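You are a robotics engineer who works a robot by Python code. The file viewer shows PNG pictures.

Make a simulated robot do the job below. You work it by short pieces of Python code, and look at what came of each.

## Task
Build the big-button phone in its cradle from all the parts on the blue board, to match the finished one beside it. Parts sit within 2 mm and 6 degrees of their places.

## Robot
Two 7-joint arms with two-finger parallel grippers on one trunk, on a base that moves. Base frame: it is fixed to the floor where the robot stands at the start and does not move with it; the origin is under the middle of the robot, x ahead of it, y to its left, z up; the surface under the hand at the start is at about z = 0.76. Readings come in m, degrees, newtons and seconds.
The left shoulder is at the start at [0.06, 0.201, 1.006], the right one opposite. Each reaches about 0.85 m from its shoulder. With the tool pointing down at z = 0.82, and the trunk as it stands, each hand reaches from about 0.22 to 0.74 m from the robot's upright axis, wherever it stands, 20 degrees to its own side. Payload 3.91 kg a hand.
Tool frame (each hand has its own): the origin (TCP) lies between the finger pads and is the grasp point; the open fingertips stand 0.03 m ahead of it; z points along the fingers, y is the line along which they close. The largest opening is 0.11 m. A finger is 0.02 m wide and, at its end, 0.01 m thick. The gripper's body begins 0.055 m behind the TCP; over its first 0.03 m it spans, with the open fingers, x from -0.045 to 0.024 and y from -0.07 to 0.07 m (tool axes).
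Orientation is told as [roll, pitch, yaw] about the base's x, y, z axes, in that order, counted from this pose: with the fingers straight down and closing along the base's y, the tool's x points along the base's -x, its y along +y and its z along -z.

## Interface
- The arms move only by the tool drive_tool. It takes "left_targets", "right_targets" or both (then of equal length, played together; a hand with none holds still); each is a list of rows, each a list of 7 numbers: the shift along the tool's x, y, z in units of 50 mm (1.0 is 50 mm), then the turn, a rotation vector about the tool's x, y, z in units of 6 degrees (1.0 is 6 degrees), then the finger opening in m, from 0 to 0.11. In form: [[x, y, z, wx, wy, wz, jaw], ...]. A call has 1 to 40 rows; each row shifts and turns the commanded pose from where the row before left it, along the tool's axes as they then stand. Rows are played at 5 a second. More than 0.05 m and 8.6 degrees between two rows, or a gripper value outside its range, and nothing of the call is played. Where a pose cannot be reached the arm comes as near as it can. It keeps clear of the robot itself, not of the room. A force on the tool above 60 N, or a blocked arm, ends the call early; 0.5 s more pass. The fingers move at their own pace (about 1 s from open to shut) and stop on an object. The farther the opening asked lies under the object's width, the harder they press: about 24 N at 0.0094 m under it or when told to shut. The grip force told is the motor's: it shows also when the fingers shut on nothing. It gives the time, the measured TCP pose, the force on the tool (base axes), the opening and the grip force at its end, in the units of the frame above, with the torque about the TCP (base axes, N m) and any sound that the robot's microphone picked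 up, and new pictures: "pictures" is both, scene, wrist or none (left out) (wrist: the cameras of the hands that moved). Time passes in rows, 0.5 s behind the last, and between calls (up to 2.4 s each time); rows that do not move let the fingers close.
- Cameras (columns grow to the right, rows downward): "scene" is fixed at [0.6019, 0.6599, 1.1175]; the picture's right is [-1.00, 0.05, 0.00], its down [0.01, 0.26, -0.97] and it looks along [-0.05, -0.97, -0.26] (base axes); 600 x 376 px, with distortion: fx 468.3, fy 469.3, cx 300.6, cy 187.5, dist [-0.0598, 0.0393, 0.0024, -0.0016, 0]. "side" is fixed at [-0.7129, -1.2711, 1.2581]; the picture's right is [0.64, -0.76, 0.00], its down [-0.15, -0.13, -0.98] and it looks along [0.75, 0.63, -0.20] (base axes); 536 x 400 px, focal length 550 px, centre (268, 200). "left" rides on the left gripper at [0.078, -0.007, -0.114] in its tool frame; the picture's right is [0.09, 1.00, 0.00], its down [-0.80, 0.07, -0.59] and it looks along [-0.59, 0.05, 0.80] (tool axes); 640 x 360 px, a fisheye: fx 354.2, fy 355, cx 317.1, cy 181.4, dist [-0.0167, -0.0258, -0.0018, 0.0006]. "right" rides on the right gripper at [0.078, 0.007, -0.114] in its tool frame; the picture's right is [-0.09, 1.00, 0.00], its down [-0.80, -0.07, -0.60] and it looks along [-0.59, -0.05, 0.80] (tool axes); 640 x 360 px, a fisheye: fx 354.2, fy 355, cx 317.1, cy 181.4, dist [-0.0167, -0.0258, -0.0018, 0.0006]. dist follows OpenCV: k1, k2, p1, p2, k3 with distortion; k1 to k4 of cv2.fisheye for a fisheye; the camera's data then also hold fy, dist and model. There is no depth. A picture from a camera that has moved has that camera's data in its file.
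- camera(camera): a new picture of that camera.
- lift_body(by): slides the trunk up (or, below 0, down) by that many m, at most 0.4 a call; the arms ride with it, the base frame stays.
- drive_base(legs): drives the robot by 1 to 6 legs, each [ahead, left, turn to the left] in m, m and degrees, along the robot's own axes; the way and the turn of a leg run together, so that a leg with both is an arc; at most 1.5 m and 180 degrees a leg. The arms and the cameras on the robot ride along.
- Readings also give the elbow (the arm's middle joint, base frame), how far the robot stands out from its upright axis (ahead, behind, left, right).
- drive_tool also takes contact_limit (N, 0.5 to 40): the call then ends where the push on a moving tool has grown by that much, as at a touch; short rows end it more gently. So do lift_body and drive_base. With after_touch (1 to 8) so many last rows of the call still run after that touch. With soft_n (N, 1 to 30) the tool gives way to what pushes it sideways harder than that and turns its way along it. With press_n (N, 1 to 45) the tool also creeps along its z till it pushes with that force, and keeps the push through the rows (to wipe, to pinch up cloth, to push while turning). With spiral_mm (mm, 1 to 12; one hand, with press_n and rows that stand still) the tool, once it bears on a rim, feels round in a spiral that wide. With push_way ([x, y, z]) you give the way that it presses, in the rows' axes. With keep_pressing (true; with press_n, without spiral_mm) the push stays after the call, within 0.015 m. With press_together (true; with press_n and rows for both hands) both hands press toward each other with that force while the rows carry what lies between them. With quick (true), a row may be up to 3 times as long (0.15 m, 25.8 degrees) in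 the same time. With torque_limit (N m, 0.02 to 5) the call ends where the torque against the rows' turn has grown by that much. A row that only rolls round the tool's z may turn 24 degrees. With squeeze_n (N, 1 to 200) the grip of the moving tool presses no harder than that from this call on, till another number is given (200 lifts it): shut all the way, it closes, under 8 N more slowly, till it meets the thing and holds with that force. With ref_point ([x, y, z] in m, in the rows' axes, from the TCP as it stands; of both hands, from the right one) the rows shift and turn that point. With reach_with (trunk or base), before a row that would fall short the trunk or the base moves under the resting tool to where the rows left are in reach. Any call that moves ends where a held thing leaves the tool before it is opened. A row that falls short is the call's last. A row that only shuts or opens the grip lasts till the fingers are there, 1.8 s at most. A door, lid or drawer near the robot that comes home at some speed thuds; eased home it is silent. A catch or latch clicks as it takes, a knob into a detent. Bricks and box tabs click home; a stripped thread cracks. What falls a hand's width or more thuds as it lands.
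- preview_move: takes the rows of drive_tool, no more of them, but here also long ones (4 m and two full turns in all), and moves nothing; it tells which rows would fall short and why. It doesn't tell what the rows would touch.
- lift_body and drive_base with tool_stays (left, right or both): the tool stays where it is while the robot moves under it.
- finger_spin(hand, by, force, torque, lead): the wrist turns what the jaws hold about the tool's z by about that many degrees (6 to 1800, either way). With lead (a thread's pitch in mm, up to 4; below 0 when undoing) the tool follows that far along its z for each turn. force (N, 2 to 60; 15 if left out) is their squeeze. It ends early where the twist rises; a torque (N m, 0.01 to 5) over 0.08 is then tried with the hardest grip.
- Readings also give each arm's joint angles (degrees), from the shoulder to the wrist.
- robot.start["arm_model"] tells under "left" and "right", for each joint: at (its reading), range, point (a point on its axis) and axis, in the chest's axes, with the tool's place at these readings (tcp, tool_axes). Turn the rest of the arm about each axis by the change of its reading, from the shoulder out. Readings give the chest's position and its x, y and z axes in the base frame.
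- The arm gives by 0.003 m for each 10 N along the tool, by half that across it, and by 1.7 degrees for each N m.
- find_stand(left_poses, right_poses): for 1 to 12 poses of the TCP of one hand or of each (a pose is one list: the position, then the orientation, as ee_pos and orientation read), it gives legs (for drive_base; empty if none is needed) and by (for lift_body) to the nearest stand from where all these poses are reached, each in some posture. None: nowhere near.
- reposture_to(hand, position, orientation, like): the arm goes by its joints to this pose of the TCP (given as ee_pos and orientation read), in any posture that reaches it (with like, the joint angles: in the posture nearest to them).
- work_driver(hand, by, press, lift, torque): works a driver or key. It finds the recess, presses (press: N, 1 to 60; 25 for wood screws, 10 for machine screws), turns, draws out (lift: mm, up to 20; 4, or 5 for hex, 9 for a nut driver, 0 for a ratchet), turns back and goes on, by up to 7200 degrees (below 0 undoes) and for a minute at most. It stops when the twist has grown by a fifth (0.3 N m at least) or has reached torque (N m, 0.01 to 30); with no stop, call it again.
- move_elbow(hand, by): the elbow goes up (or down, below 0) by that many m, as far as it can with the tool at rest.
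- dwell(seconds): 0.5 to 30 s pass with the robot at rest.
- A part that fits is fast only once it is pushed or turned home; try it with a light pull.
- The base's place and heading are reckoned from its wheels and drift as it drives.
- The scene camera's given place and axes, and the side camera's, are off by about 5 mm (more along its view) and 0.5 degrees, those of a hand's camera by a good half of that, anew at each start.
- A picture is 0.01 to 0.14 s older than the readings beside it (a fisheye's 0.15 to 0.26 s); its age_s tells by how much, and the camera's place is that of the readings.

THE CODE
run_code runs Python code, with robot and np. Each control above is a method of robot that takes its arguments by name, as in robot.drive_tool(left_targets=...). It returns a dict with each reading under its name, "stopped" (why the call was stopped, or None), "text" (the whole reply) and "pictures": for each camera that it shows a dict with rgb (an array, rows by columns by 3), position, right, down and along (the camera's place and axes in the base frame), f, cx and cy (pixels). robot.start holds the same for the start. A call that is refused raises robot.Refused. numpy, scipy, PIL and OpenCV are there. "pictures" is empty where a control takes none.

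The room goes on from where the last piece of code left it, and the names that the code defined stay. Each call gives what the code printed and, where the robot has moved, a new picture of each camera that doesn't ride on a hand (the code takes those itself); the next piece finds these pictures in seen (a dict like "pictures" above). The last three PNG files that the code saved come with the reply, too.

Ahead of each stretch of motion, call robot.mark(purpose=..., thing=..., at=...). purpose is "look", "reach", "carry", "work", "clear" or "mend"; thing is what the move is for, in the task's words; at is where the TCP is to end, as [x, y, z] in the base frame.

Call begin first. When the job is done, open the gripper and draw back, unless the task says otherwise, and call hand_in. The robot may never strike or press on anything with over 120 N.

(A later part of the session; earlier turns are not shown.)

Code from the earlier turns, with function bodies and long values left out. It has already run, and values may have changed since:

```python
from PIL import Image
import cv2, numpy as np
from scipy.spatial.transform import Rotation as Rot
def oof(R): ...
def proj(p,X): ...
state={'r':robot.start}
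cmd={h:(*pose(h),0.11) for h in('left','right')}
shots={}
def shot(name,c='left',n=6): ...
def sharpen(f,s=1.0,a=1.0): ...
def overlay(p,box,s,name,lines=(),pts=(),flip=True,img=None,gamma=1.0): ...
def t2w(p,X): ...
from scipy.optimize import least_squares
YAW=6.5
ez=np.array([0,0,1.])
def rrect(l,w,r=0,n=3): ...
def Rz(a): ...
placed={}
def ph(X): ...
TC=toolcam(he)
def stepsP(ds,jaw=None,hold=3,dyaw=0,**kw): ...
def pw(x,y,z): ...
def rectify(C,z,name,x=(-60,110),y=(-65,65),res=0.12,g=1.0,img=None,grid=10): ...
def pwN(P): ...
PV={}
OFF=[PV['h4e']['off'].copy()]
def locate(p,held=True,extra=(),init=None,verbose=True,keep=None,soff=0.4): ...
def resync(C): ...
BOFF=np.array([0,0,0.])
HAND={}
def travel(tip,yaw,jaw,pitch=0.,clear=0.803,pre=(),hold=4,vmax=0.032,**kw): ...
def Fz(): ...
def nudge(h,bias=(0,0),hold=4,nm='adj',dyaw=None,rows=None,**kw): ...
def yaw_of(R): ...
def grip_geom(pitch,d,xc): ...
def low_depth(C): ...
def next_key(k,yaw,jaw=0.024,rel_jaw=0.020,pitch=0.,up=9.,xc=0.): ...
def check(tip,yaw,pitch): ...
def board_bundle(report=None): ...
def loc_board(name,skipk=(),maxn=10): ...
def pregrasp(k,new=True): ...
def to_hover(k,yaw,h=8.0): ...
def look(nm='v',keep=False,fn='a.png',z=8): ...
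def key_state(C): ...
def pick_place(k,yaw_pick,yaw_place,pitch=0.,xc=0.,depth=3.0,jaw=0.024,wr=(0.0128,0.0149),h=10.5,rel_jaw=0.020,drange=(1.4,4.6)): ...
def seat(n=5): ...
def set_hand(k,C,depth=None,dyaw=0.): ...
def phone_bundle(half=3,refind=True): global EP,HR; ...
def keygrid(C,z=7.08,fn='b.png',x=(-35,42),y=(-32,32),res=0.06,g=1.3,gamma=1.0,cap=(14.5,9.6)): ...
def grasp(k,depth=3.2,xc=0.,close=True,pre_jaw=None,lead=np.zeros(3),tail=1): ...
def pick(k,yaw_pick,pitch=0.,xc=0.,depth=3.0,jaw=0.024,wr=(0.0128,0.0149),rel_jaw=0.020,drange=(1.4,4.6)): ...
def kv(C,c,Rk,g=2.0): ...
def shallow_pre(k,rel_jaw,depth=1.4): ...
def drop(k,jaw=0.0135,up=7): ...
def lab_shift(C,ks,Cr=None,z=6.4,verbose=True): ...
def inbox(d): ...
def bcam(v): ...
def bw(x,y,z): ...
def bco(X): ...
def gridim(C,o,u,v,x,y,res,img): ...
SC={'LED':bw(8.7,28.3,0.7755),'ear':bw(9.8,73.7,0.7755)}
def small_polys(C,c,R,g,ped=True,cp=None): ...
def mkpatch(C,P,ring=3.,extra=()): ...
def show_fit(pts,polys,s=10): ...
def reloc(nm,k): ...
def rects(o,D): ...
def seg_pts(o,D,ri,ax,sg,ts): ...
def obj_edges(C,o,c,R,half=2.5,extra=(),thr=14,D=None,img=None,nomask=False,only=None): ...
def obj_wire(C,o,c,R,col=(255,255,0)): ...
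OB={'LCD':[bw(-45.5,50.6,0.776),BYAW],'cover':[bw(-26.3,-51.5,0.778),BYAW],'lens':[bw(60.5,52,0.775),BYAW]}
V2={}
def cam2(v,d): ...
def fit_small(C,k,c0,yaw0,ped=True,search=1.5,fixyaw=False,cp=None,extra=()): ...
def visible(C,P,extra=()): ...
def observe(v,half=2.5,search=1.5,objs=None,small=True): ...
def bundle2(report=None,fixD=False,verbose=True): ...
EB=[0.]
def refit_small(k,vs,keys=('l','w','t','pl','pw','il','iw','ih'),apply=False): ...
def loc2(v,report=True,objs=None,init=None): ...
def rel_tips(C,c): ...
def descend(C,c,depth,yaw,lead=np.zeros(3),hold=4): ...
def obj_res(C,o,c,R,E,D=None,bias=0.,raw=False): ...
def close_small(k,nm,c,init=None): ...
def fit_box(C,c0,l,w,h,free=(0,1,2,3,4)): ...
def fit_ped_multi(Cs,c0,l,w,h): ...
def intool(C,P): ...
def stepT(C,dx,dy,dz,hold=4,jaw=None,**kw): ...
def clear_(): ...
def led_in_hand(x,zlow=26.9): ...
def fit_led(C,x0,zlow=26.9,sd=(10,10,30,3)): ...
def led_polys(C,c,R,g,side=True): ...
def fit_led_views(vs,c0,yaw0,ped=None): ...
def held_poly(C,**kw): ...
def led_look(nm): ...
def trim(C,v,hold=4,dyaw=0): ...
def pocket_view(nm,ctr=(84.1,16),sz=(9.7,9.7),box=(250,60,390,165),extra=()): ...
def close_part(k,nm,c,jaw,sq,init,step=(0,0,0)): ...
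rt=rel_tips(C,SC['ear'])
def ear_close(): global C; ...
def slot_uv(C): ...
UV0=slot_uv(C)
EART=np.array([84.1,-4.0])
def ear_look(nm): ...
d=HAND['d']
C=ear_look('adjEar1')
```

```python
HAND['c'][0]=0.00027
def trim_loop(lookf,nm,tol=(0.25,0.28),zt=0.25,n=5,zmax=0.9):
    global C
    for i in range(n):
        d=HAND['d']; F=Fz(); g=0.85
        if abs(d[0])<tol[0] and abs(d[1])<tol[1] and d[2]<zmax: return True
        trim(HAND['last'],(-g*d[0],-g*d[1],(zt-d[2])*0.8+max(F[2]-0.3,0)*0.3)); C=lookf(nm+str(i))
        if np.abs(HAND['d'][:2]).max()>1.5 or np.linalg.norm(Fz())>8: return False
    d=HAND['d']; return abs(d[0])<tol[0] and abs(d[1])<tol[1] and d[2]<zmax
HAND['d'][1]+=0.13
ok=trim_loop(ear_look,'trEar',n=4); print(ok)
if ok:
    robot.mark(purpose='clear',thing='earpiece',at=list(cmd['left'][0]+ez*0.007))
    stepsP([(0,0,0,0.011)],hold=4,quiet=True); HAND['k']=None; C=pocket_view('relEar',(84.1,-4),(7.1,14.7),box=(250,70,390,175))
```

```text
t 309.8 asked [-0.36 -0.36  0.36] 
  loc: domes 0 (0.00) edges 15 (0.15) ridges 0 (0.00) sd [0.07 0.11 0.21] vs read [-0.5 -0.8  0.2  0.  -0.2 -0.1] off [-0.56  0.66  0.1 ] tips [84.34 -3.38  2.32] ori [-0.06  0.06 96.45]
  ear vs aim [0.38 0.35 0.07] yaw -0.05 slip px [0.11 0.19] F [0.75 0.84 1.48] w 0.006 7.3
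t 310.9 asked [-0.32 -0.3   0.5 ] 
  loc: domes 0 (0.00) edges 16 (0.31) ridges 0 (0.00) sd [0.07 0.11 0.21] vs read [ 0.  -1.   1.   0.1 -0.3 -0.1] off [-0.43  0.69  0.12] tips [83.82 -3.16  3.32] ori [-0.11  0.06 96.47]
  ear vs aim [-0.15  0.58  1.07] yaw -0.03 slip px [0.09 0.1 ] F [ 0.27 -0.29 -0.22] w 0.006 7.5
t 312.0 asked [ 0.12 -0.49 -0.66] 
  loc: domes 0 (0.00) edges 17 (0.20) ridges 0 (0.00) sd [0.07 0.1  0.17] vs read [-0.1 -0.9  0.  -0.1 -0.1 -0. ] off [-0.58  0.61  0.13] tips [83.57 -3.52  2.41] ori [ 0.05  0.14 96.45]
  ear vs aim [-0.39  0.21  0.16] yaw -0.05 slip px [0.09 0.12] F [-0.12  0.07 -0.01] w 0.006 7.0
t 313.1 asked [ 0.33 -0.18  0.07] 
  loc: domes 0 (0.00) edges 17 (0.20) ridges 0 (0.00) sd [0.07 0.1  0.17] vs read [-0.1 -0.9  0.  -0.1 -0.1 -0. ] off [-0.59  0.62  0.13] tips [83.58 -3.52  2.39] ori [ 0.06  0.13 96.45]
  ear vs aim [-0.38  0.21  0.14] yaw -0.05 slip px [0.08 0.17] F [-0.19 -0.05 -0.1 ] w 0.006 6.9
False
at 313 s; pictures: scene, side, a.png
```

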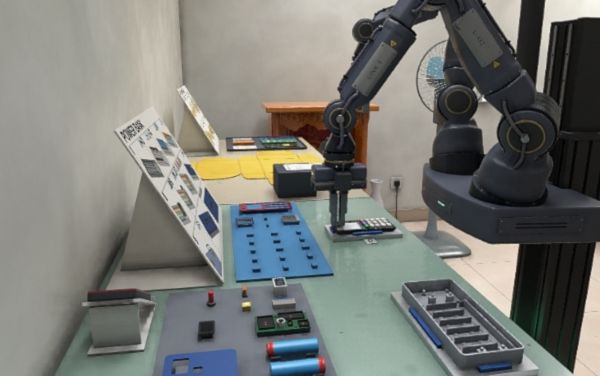

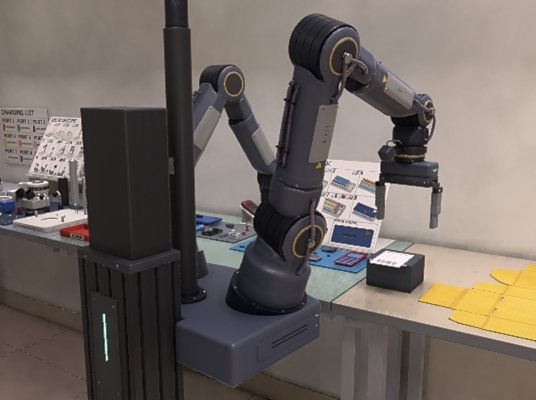

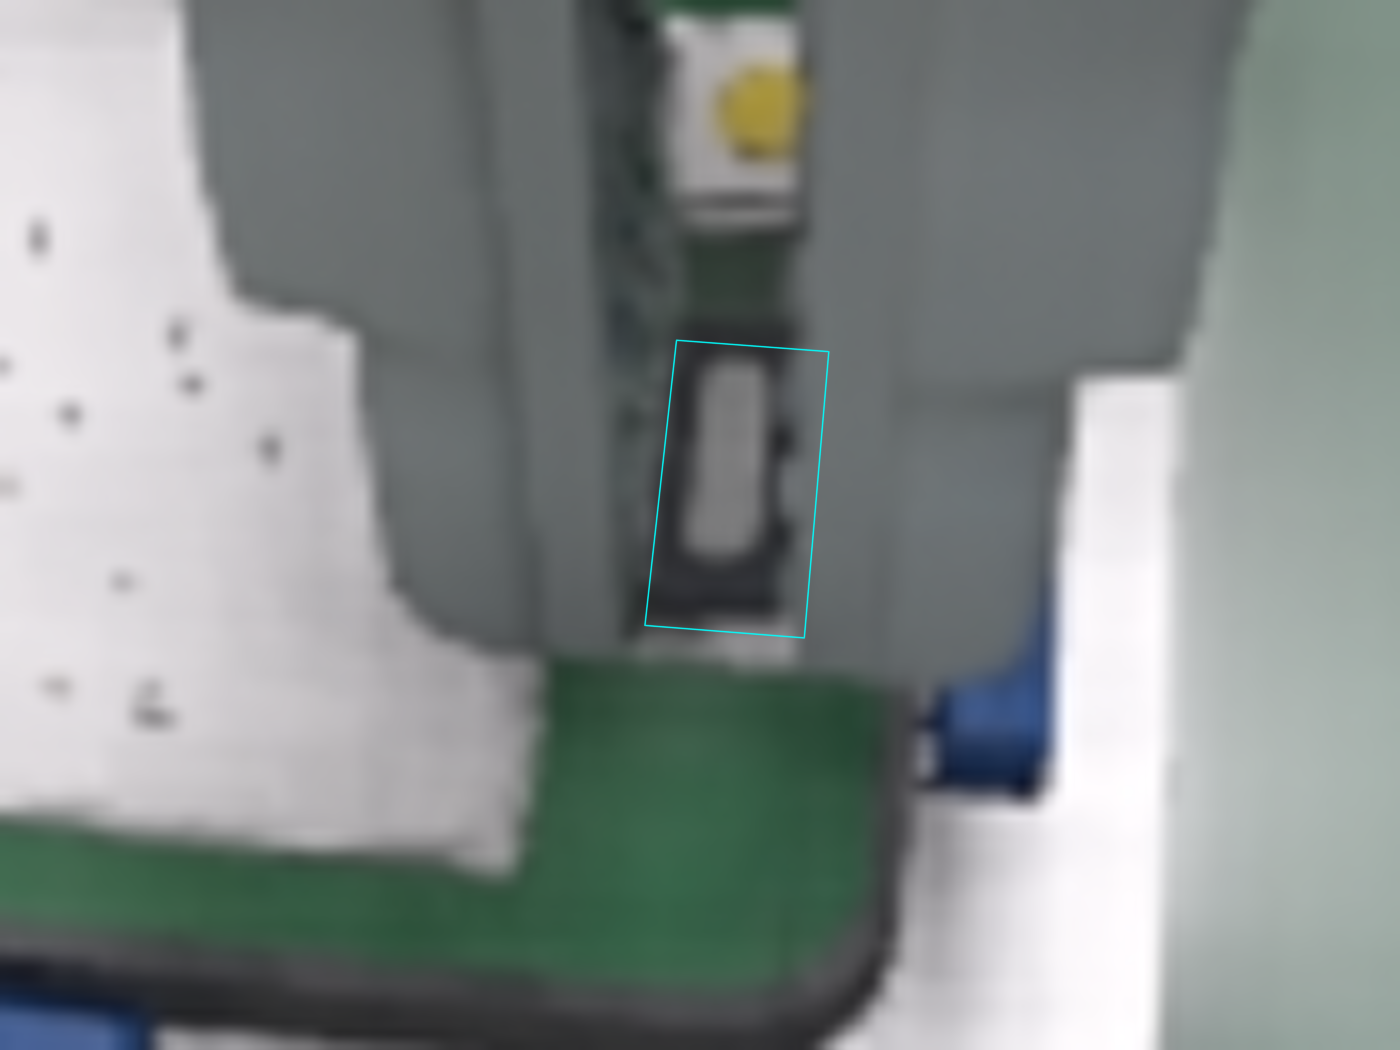

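```python
trim(C,(0.12,-0.08,0.1)); C=ear_look('trEar4')
d=HAND['d']; ok=abs(d[0])<0.3 and abs(d[1])<0.3 and d[2]<1.0
if not ok: ok=trim_loop(ear_look,'trEarB',tol=(0.3,0.3),zt=0.35,n=2,zmax=1.0)
if ok:
    robot.mark(purpose='clear',thing='earpiece',at=list(cmd['left'][0]+ez*0.007))
    stepsP([(0,0,0,0.011)],hold=4,quiet=True); HAND['k']=None; C=pocket_view('relEar',(84.1,-4),(7.1,14.7),box=(250,70,390,175))
```

```text
t 314.2 asked [ 0.12 -0.08  0.1 ] 
  loc: domes 0 (0.00) edges 17 (0.21) ridges 0 (0.00) sd [0.08 0.1  0.17] vs read [-0.  -0.8  0.  -0.1 -0.1 -0. ] off [-0.54  0.61  0.15] tips [83.64 -3.5   2.39] ori [ 0.06  0.12 96.47]
  ear vs aim [-0.32  0.23  0.14] yaw -0.03 slip px [0.08 0.18] F [-0.29 -0.24  0.07] w 0.006 7.0
t 315.3 asked [ 0.27 -0.2   0.17] 
  loc: domes 0 (0.00) edges 15 (0.18) ridges 0 (0.00) sd [0.07 0.11 0.21] vs read [-0.8 -0.1  0.5 -0.1 -0.2 -0. ] off [-0.5   0.66  0.11] tips [84.13 -4.28  2.49] ori [ 0.    0.15 96.47]
  ear vs aim [ 0.17 -0.55  0.24] yaw -0.03 slip px [0.07 0.44] F [0.06 0.09 0.37] w 0.006 7.0
t 316.4 asked [-0.14  0.47  0.11] 
  loc: domes 0 (0.00) edges 15 (0.15) ridges 0 (0.00) sd [0.07 0.11 0.21] vs read [-0.4 -0.9  0.4 -0.  -0.2 -0.1] off [-0.53  0.63  0.1 ] tips [83.99 -3.69  2.85] ori [ 0.03  0.11 96.46]
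  ear vs aim [0.03 0.05 0.6 ] yaw -0.04 slip px [0.1  0.17] F [-0.02 -0.11  0.29] w 0.006 7.9
  loc: domes 0 (0.00) edges 18 (0.24) ridges 0 (0.00) sd [0.06 0.1  0.16] vs read [-0.8 -0.5  0.8  0.  -0.1 -0.1] off [-0.81  0.55  0.11] tips [83.55 -3.1   2.04] ori [ 0.13  0.01 96.44]
[ 0.05 -0.11  0.19] 0.0109
at 318 s; pictures: scene, side, a.png
```

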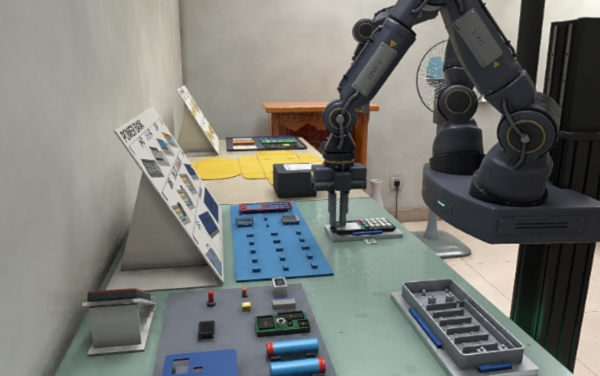

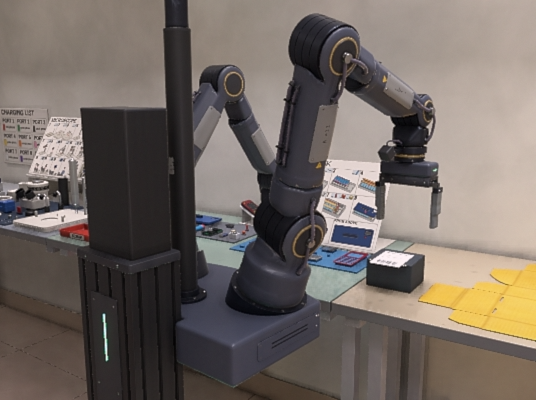

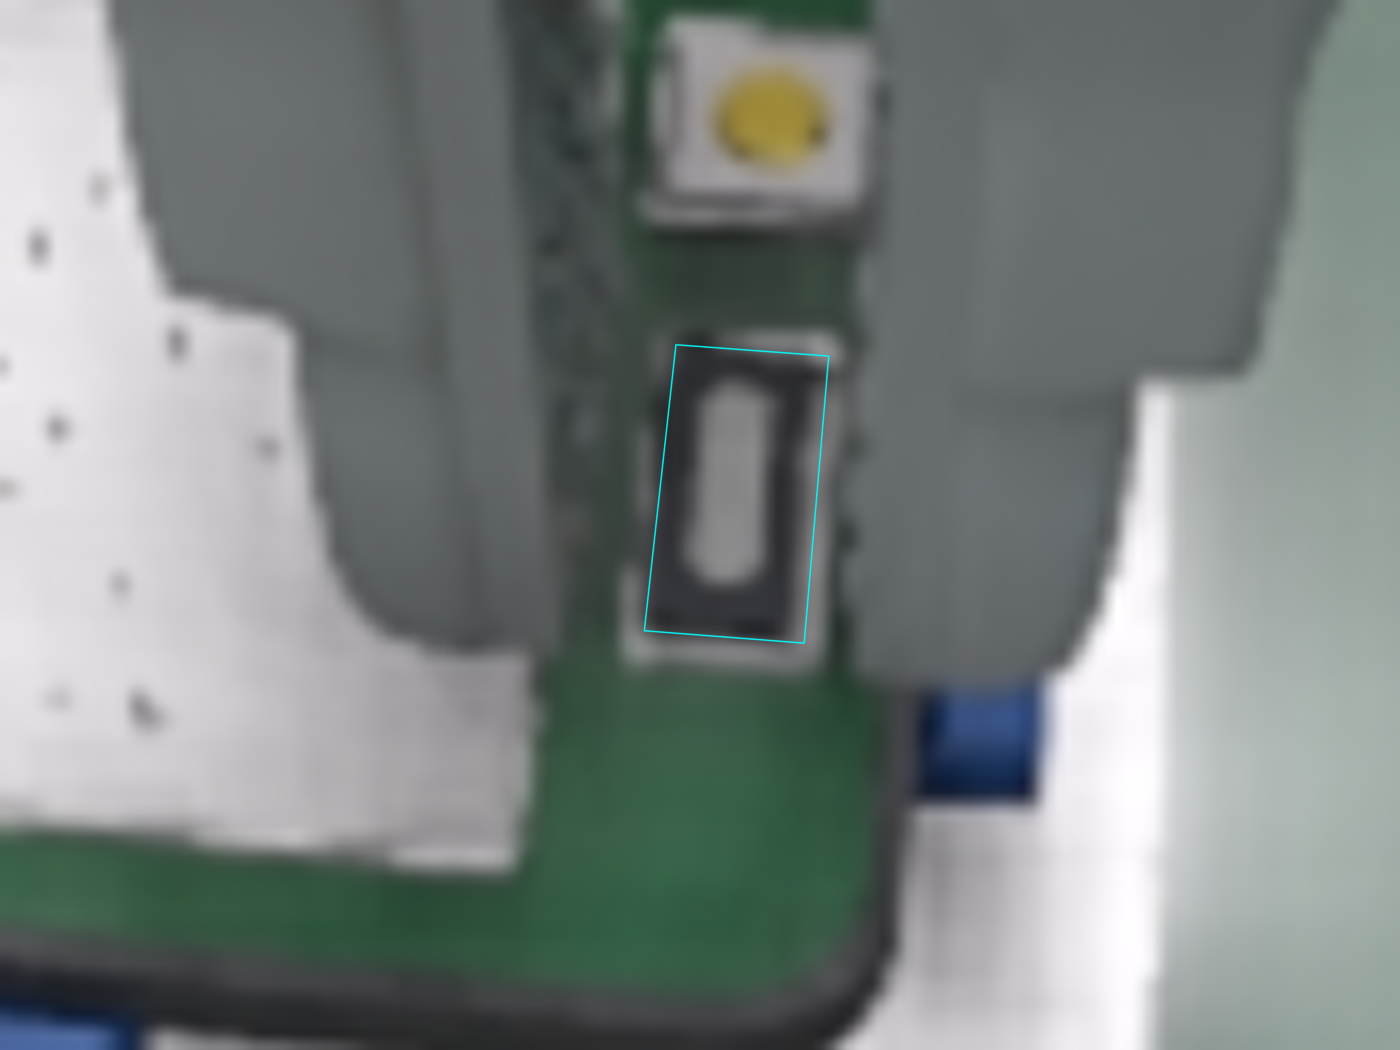

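```python
resync(C); stepsP([(0,0,2.5,0.011),(0,0,5,0.015)],hold=0,quiet=True); placed['ear']=1
robot.mark(purpose='reach',thing='display',at=list(OB['LCD'][0]+ez*0.028))
travel(OB['LCD'][0]+ez*0.0065-BOFF*0.7,OB['LCD'][1],0.054,pitch=0.,hold=4,clear=0.80)
C=loc2('preLCD',objs={'LCD','cover'}); print('rel',rel_tips(C,OB['LCD'][0]).round(2),bco(OB['LCD'][0]),OB['LCD'][1],oof(C['tcp'][1]),bundle2.rel['LCD'])
overlay(C,(0,0,640,260),2.55,'a.png',sum([obj_wire(C,o,OB[o][0],Rz(OB[o][1])) for o in OB],[]),img=C['f32']*1.2);
overlay(C,(240,50,400,190),8,'b.png',img=C['f32']*1.3,gamma=0.75);
```

```text
t 322.8 stop None pos [0.5692, -0.3733, 0.8137] ori [-0.4, 0.1, 6.3] F [-0.1, 1.0, 0.3] w 0.054 g 0.1 q [-17.7, 55.0, -5.9, 81.0, -18.5, 50.7, 33.3]
    ["left joints allow a turn about the tool's z of: [230.0, -190.0]"]
    err mm [-0.   0.1  1.5] deg [-0.41  0.05 -0.19]
   preLCD [ 0.01 -0.85  0.85  0.04  0.09  0.03] sd [0.12 0.1  0.19] {'LCD': (4, 0.17), 'cover': (62, 0.28)} {}
rel [-0.73  0.31 -7.65] [-45.2104  51.5153 776.4376] 6.493191273992925 [-0.353   0.2016  6.3473] 0.17663330438833202
at 323 s; pictures: scene, side, a.png, b.png
```

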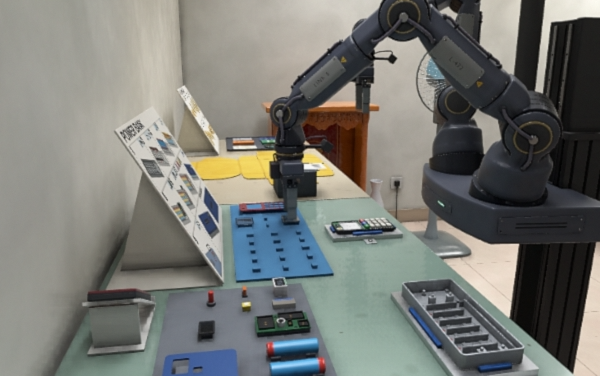

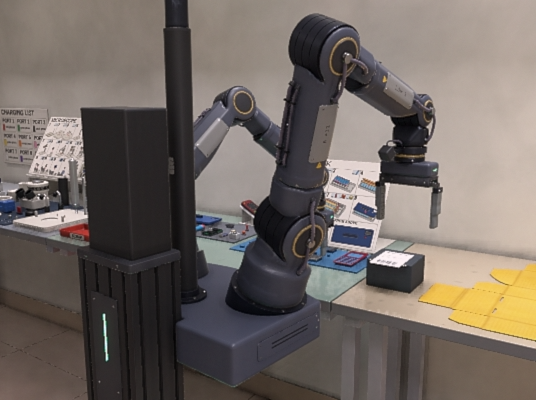

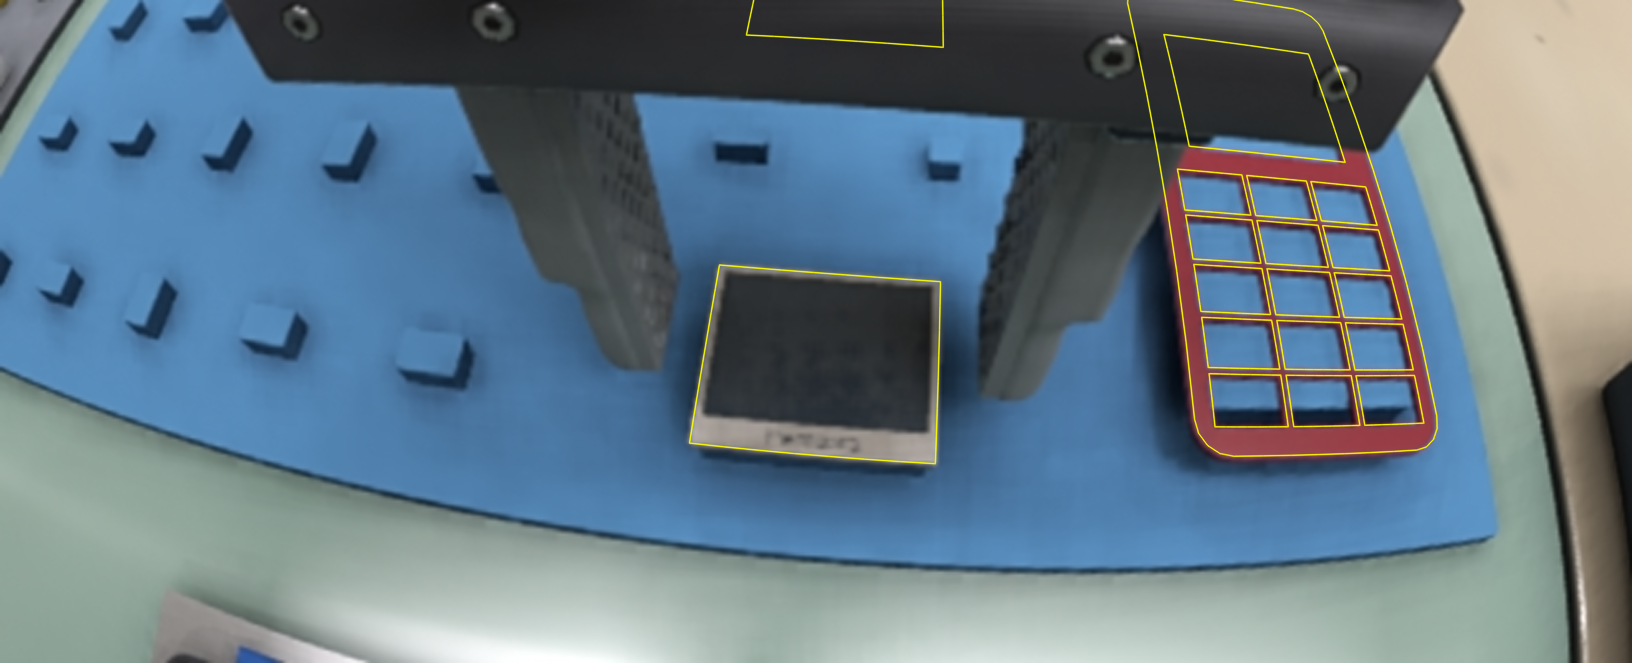

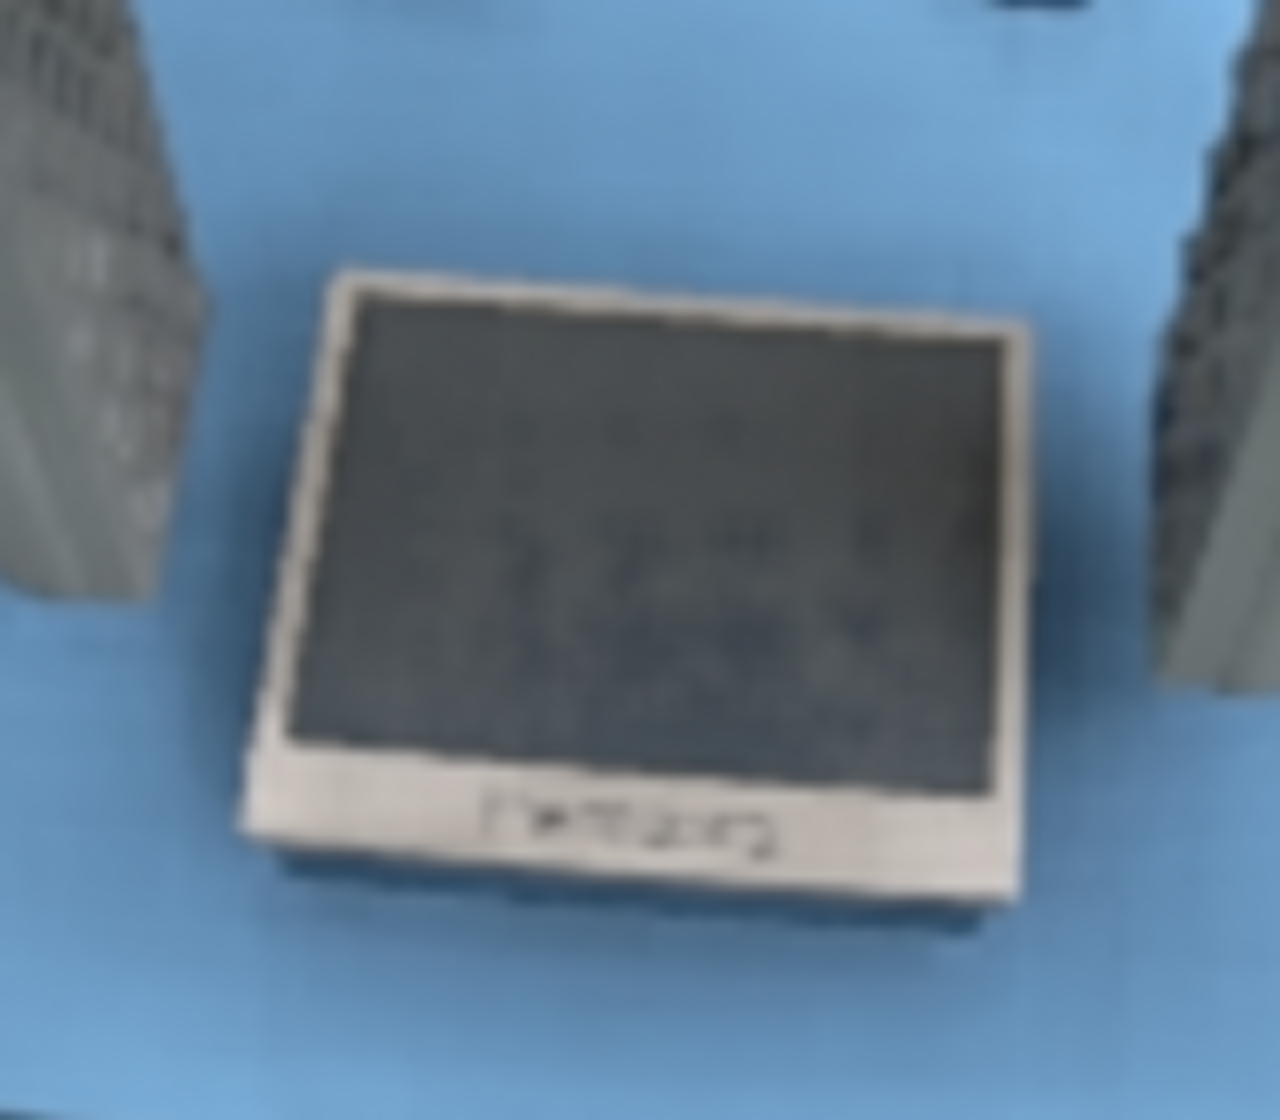

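```python
import inspect
q=shot('now',n=8)
Image.fromarray(cv2.resize(q['rgb'][::-1,::-1],None,fx=2.5,fy=2.5,interpolation=cv2.INTER_CUBIC)).save('a.png')
print(list(shots.keys())[-60:])
```

```text
['hovMENU_63', 'adj_64', 'adj_65', 'pre2', 'pre2b', 'cl2', 'hov2_66', 'adj_67', 'adj_68', 'rel2', 'pre8', 'pre8b', 'cl8', 'hov8_69', 'adj_70', 'adj_71', 'adj_72', 'adj_73', 'adj_74', 'adj_75', 'adj_76', 'adj_77', 'adj_78', 'rel8', 'preLED', 'preLED2', 'preLED3', 'clLED', 'preLED4', 'preLED5', 'clLED2', 'preLED6', 'preLED7', 'preLED8', 'preLED9', 'preLED10', 'preLED11', 'preLED12', 'clLED3', 'clLED4', 'hovLED', 'adjLED1', 'adjLED2', 'relLED', 'preEar', 'preEar2', 'preEar3', 'clEar', 'hovEar', 'adjEar1', 'trEar0', 'trEar1', 'trEar2', 'trEar3', 'trEar4', 'trEarB0', 'trEarB1', 'relEar', 'preLCD', 'now']
at 323 s; pictures: a.png
```

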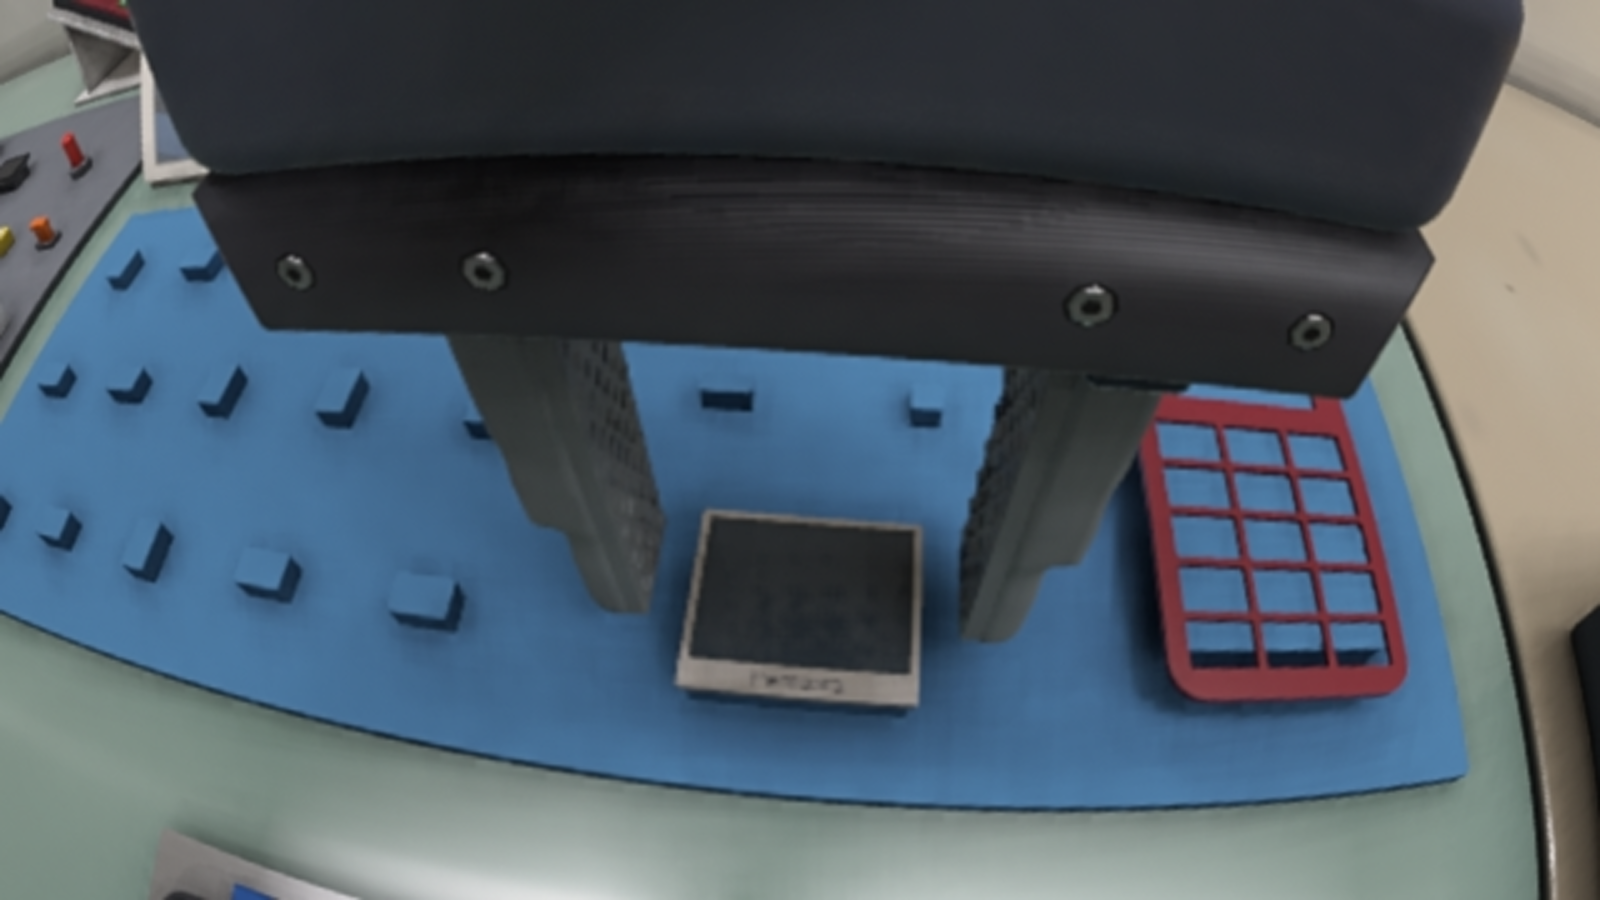

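```python
print(list(PV.keys()))
sv=OFF[0].copy()
Cx=locate(shots['rel8'],held=False); OFF[0]=sv
rectify(Cx,2.25,'a.png',x=(25,100),y=(-40,40),res=0.06,img=sharpen(Cx['f32'],1,.8),g=1.2)
q=shots['relEar']
Image.fromarray(cv2.resize(q['rgb'][::-1,::-1],None,fx=2.5,fy=2.5,interpolation=cv2.INTER_CUBIC)).save('b.png')
print(list(shots.keys())[:40])
```

```text
['cradle1', 'h4a', 'h4a3', 'h4b', 'h4c', 'h4d', 'h4e', 'adj_4', 'hov6_1', 'adj_8', 'hovCALL_40']
  loc: domes 0 (0.00) edges 23 (0.21) ridges 0 (0.00) sd [0.13 0.11 0.21] vs read [-1.4 -0.9  0.6  0.1 -0.1 -0.1] off [-0.67  0.6   0.06] tips [-14.01  -1.61  13.25] ori [-0.04  0.12 96.16]
['L0', 'R0', 'model', 'board1', 'cradle1', 'k4a', 'k4b', 'k4c', 'h4a', 'h4a2', 'h4a3', 'h4b', 'h4c', 'h4d', 'h4e', 'pre6', 'cl6', 'hov6_1', 'adj_2', 'rest_3', 'adj_4', 'adj_5', 'pre*', 'cl*', 'hov*_6', 'adj_7', 'adj_8', 'adj_9', 'adj_10', 'adj_11', 'pre#', 'cl#', 'hov#_12', 'adj_13', 'adj_14', 'adj_15', 'adj_16', 'rest_17', 'rest_18', 'rest_19']
at 323 s; pictures: a.png, b.png
```

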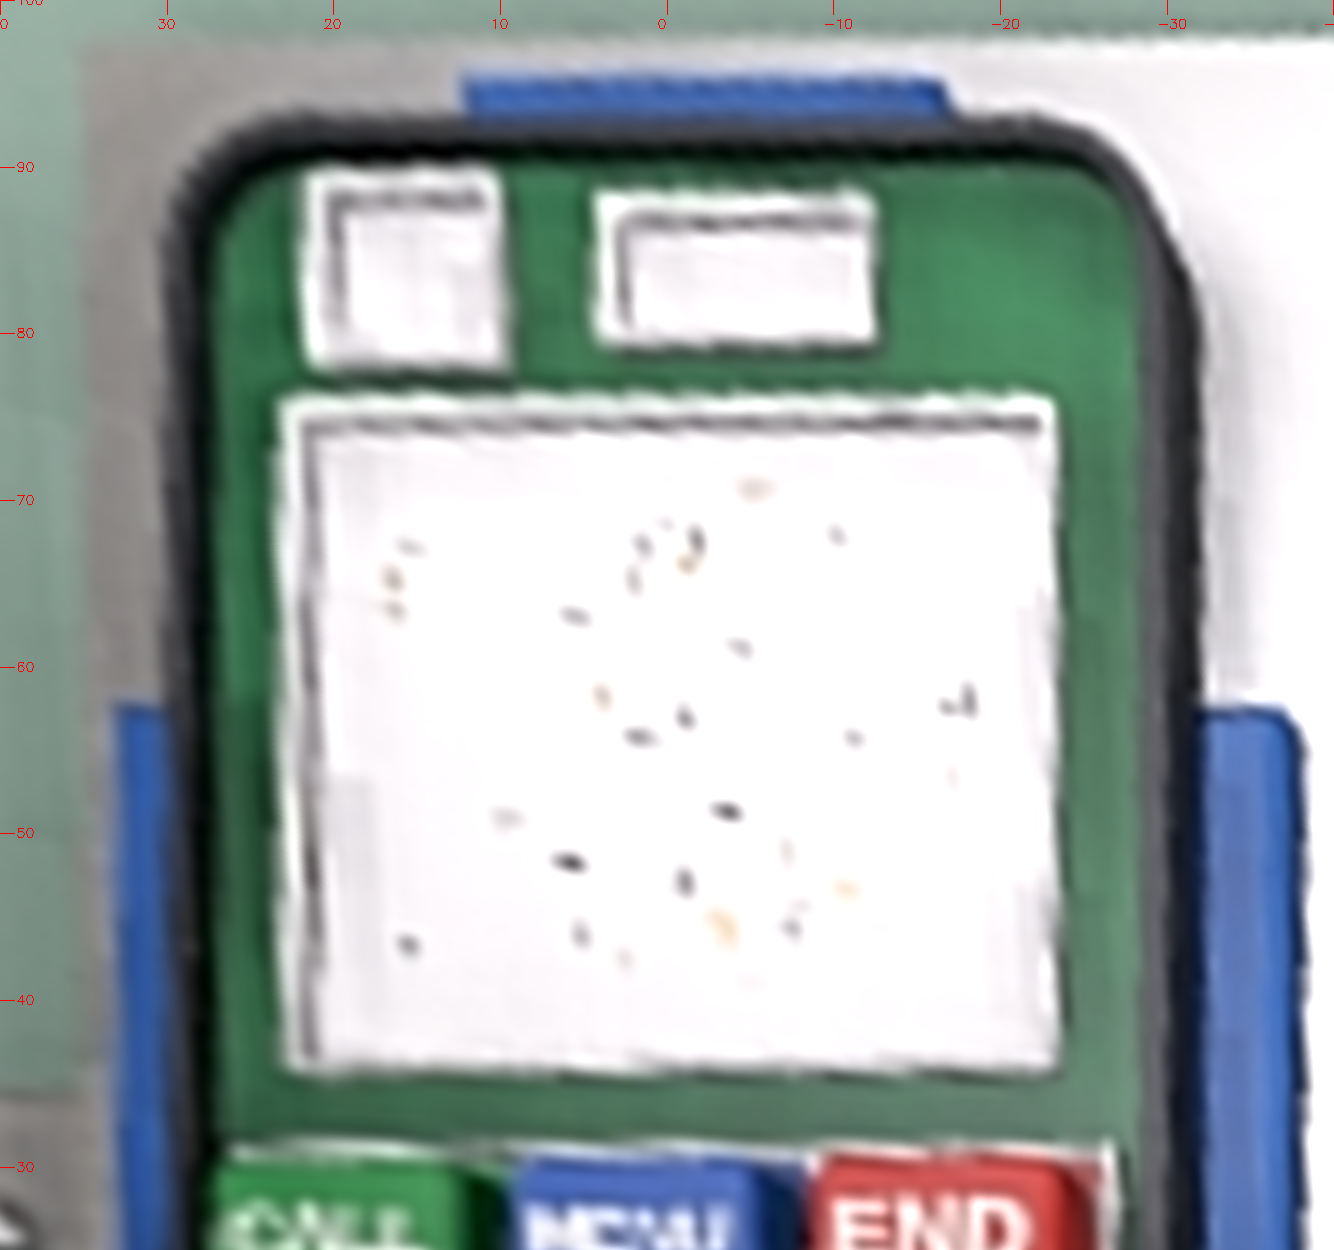

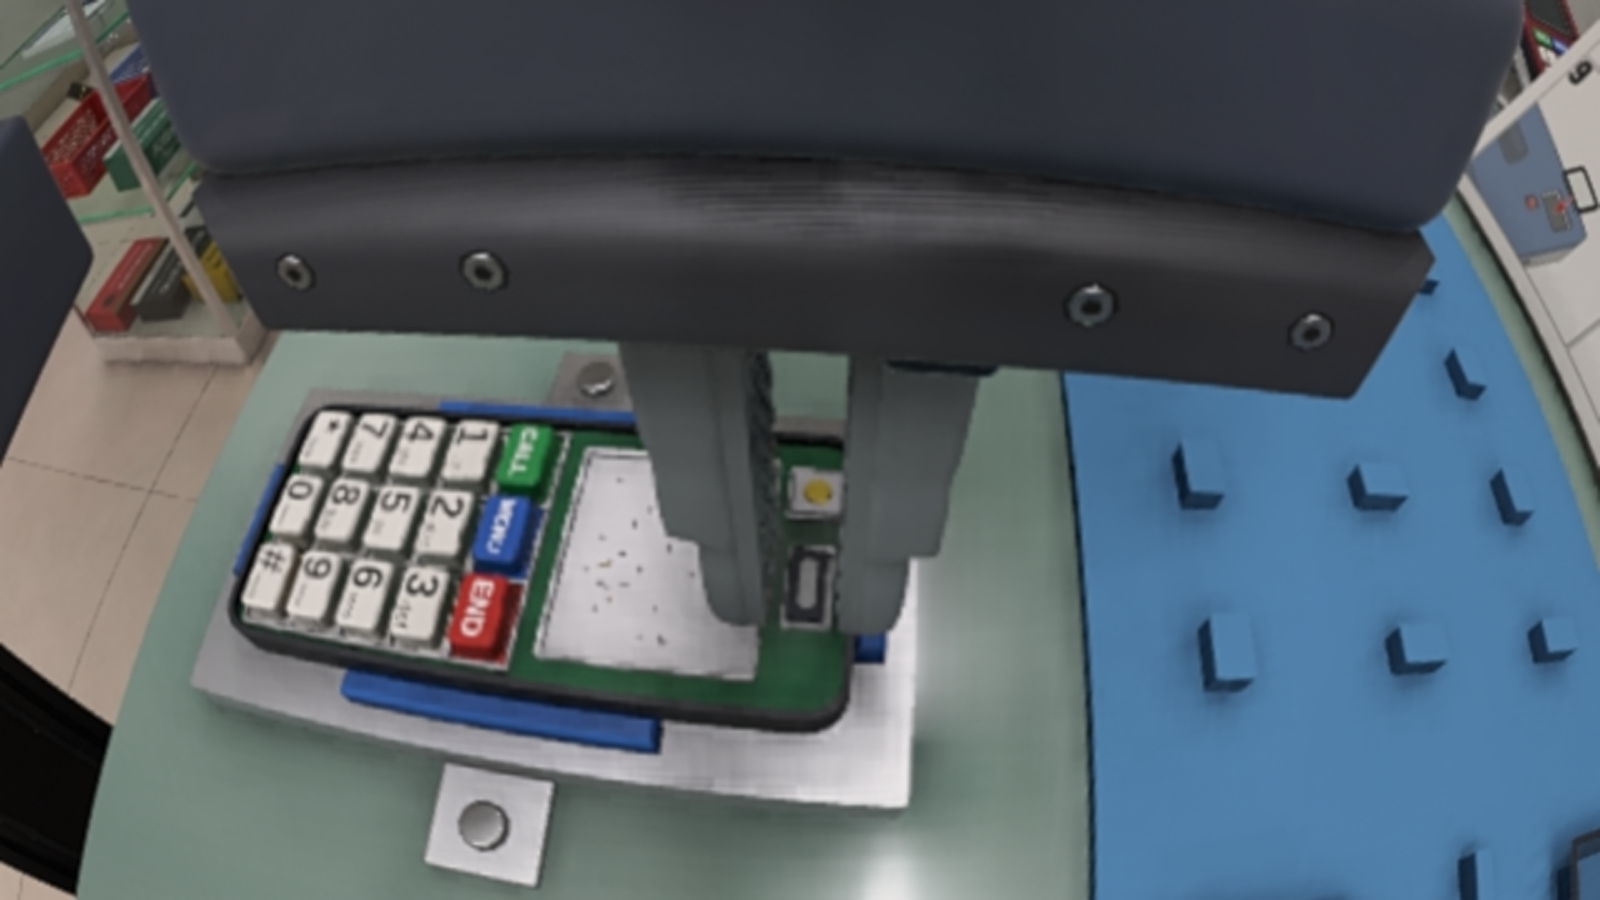

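```python
cL=OB['LCD'][0].copy(); print(rel_tips(C,cL), oof(C['tcp'][1]))
robot.mark(purpose='reach',thing='display',at=list(cL+ez*0.028))
d=rel_tips(C,cL)
resync(C); stepsP([(d[0]*0.7,d[1]*0.7,-6.5),(0,0,d[2]+6.5-2.3)],hold=4,quiet=True)
C=loc2('preLCD2',init=V2['preLCD']); cL=OB['LCD'][0].copy()
print(rel_tips(C,cL).round(2), oof(C['tcp'][1]).round(2), OB['LCD'], Fz())
overlay(C,(220,50,420,180),8,'a.png',obj_wire(C,'LCD',cL,Rz(OB['LCD'][1])),img=C['f32']*1.2,gamma=0.9)
```

```text
[-0.7299  0.3141 -7.6457] [-0.353   0.2016  6.3473]
   preLCD2 [ 1.12 -1.05  1.7  -0.08  0.03  0.02] sd [0.12 0.09 0.18] {'LCD': (4, 0.17), 'cover': (58, 0.28)} {}
[-0.02 -0.3   2.55] [-0.34  0.26  6.37] [array([ 0.5692, -0.374 ,  0.7764]), np.float64(6.49129894685223)] [0.   0.27 0.08]
at 324 s; pictures: scene, side, a.png
```

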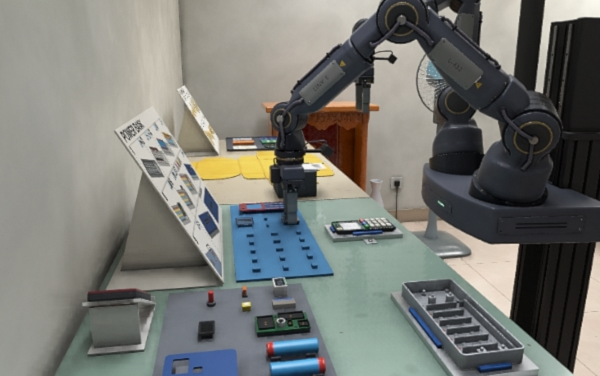

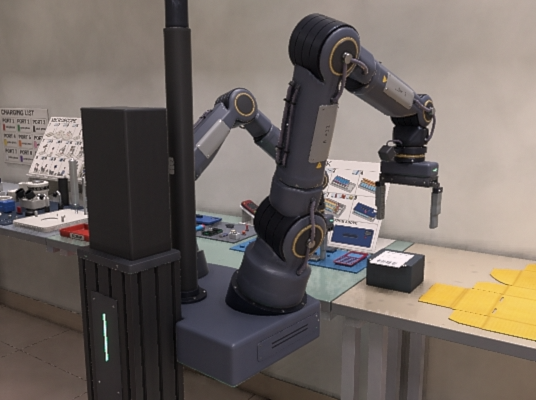

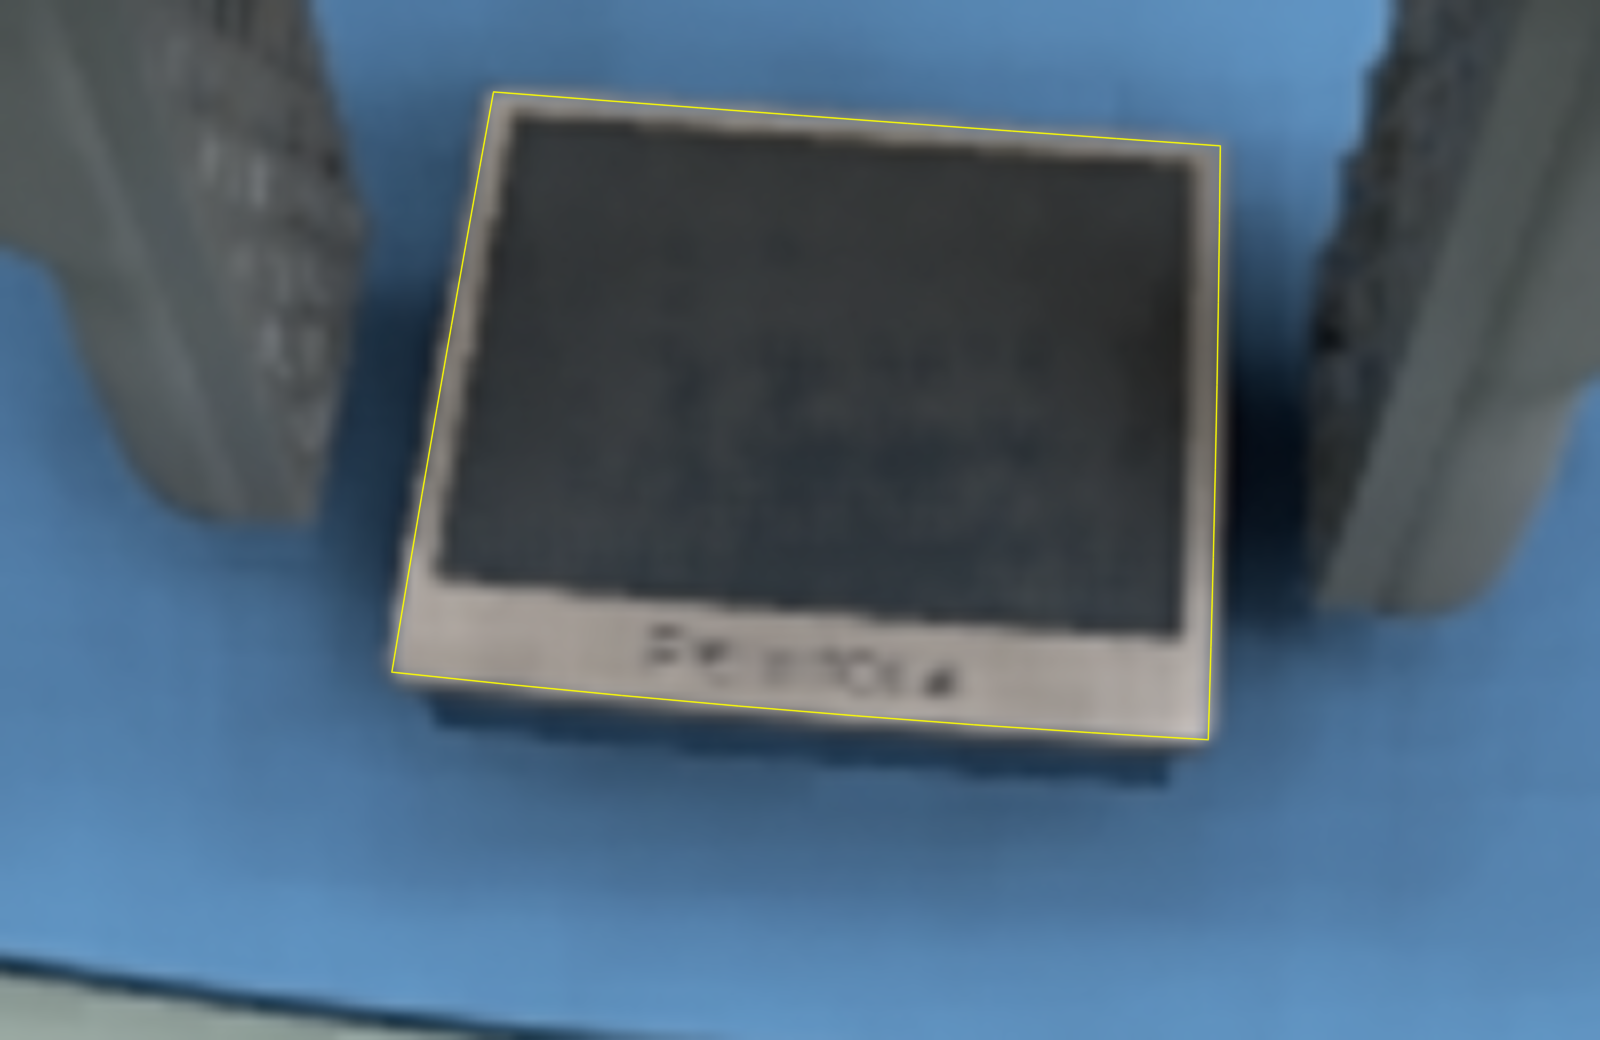

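```python
C=close_part('LCD','clLCD',cL,0.041,8,V2['preLCD2'])
print(oof(C['tcp'][1]).round(2), rel_tips(C,cL).round(2))
# in-hand fit of the LCD
def fit_obj(C,o,c0,R0,half=2.5,thr=12,pri=(2,2,0.4,0.8,0.8,2),only=None,img=None,extra=(),bias=None,verbose=True):
    x=np.zeros(6); b=EB[0] if bias is None else bias
    P=lambda x:(c0+R0@x[:3]*1e-3,R0@Rot.from_rotvec(x[3:],degrees=True).as_matrix())
    for h in (half+1.5,half,2.0):
        E=obj_edges(C,o,*P(x),h,extra=extra,thr=thr,only=only,img=img)
        f=lambda x:np.r_[obj_res(C,o,*P(x),E,None,b),x/np.array(pri)]
        s=least_squares(f,x,loss='soft_l1'); x=s.x
    r=obj_res(C,o,*P(x),E,None,b,True); sd=np.sqrt(np.diag(np.linalg.inv(s.jac.T@s.jac)))
    if verbose: print('  fit',o,'edges',len(E),'rms %.2f'%np.sqrt((r**2).mean()),'x',x.round(2),'sd',sd.round(2))
    return P(x)
c1,R1=fit_obj(C,'LCD',cL,Rz(OB['LCD'][1]))
print(intool(C,c1).round(2),EB)
overlay(C,(220,50,420,180),8,'a.png',obj_wire(C,'LCD',c1,R1),img=C['f32']*1.2,gamma=0.9)
```

```text
t 325.9 stop None pos [0.5695, -0.3728, 0.8034] ori [-0.2, 0.0, 6.3] F [0.2, -1.0, 2.0] w 0.0435 g 6.4 q [-17.6, 56.0, -6.2, 81.3, -18.7, 49.3, 33.6]
    ["left joints allow a turn about the tool's z of: [230.0, -190.0]"]
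    err mm [ 0.4  0.9 -0.5] deg [-0.2  -0.02 -0.19]
   clLCD [ 0.03 -1.16  0.67 -0.01  0.08  0.06] sd [0.24 0.19 0.33] {'cover': (60, 0.29)} {}
w 0.0435 g 6.4 depth 1.88 F [ 0.02 -0.36  0.85]
[-0.19  0.1   6.36] [0.04 0.11 1.88]
  fit LCD edges 4 rms 0.16 x [-0.   -0.16 -0.   -0.16 -0.33 -0.22] sd [0.15 0.07 0.28 0.53 0.36 0.22]
[[-0.03 -0.06 28.12]] [np.float64(0.6164459910445766)]
at 326 s; pictures: scene, side, a.png
```

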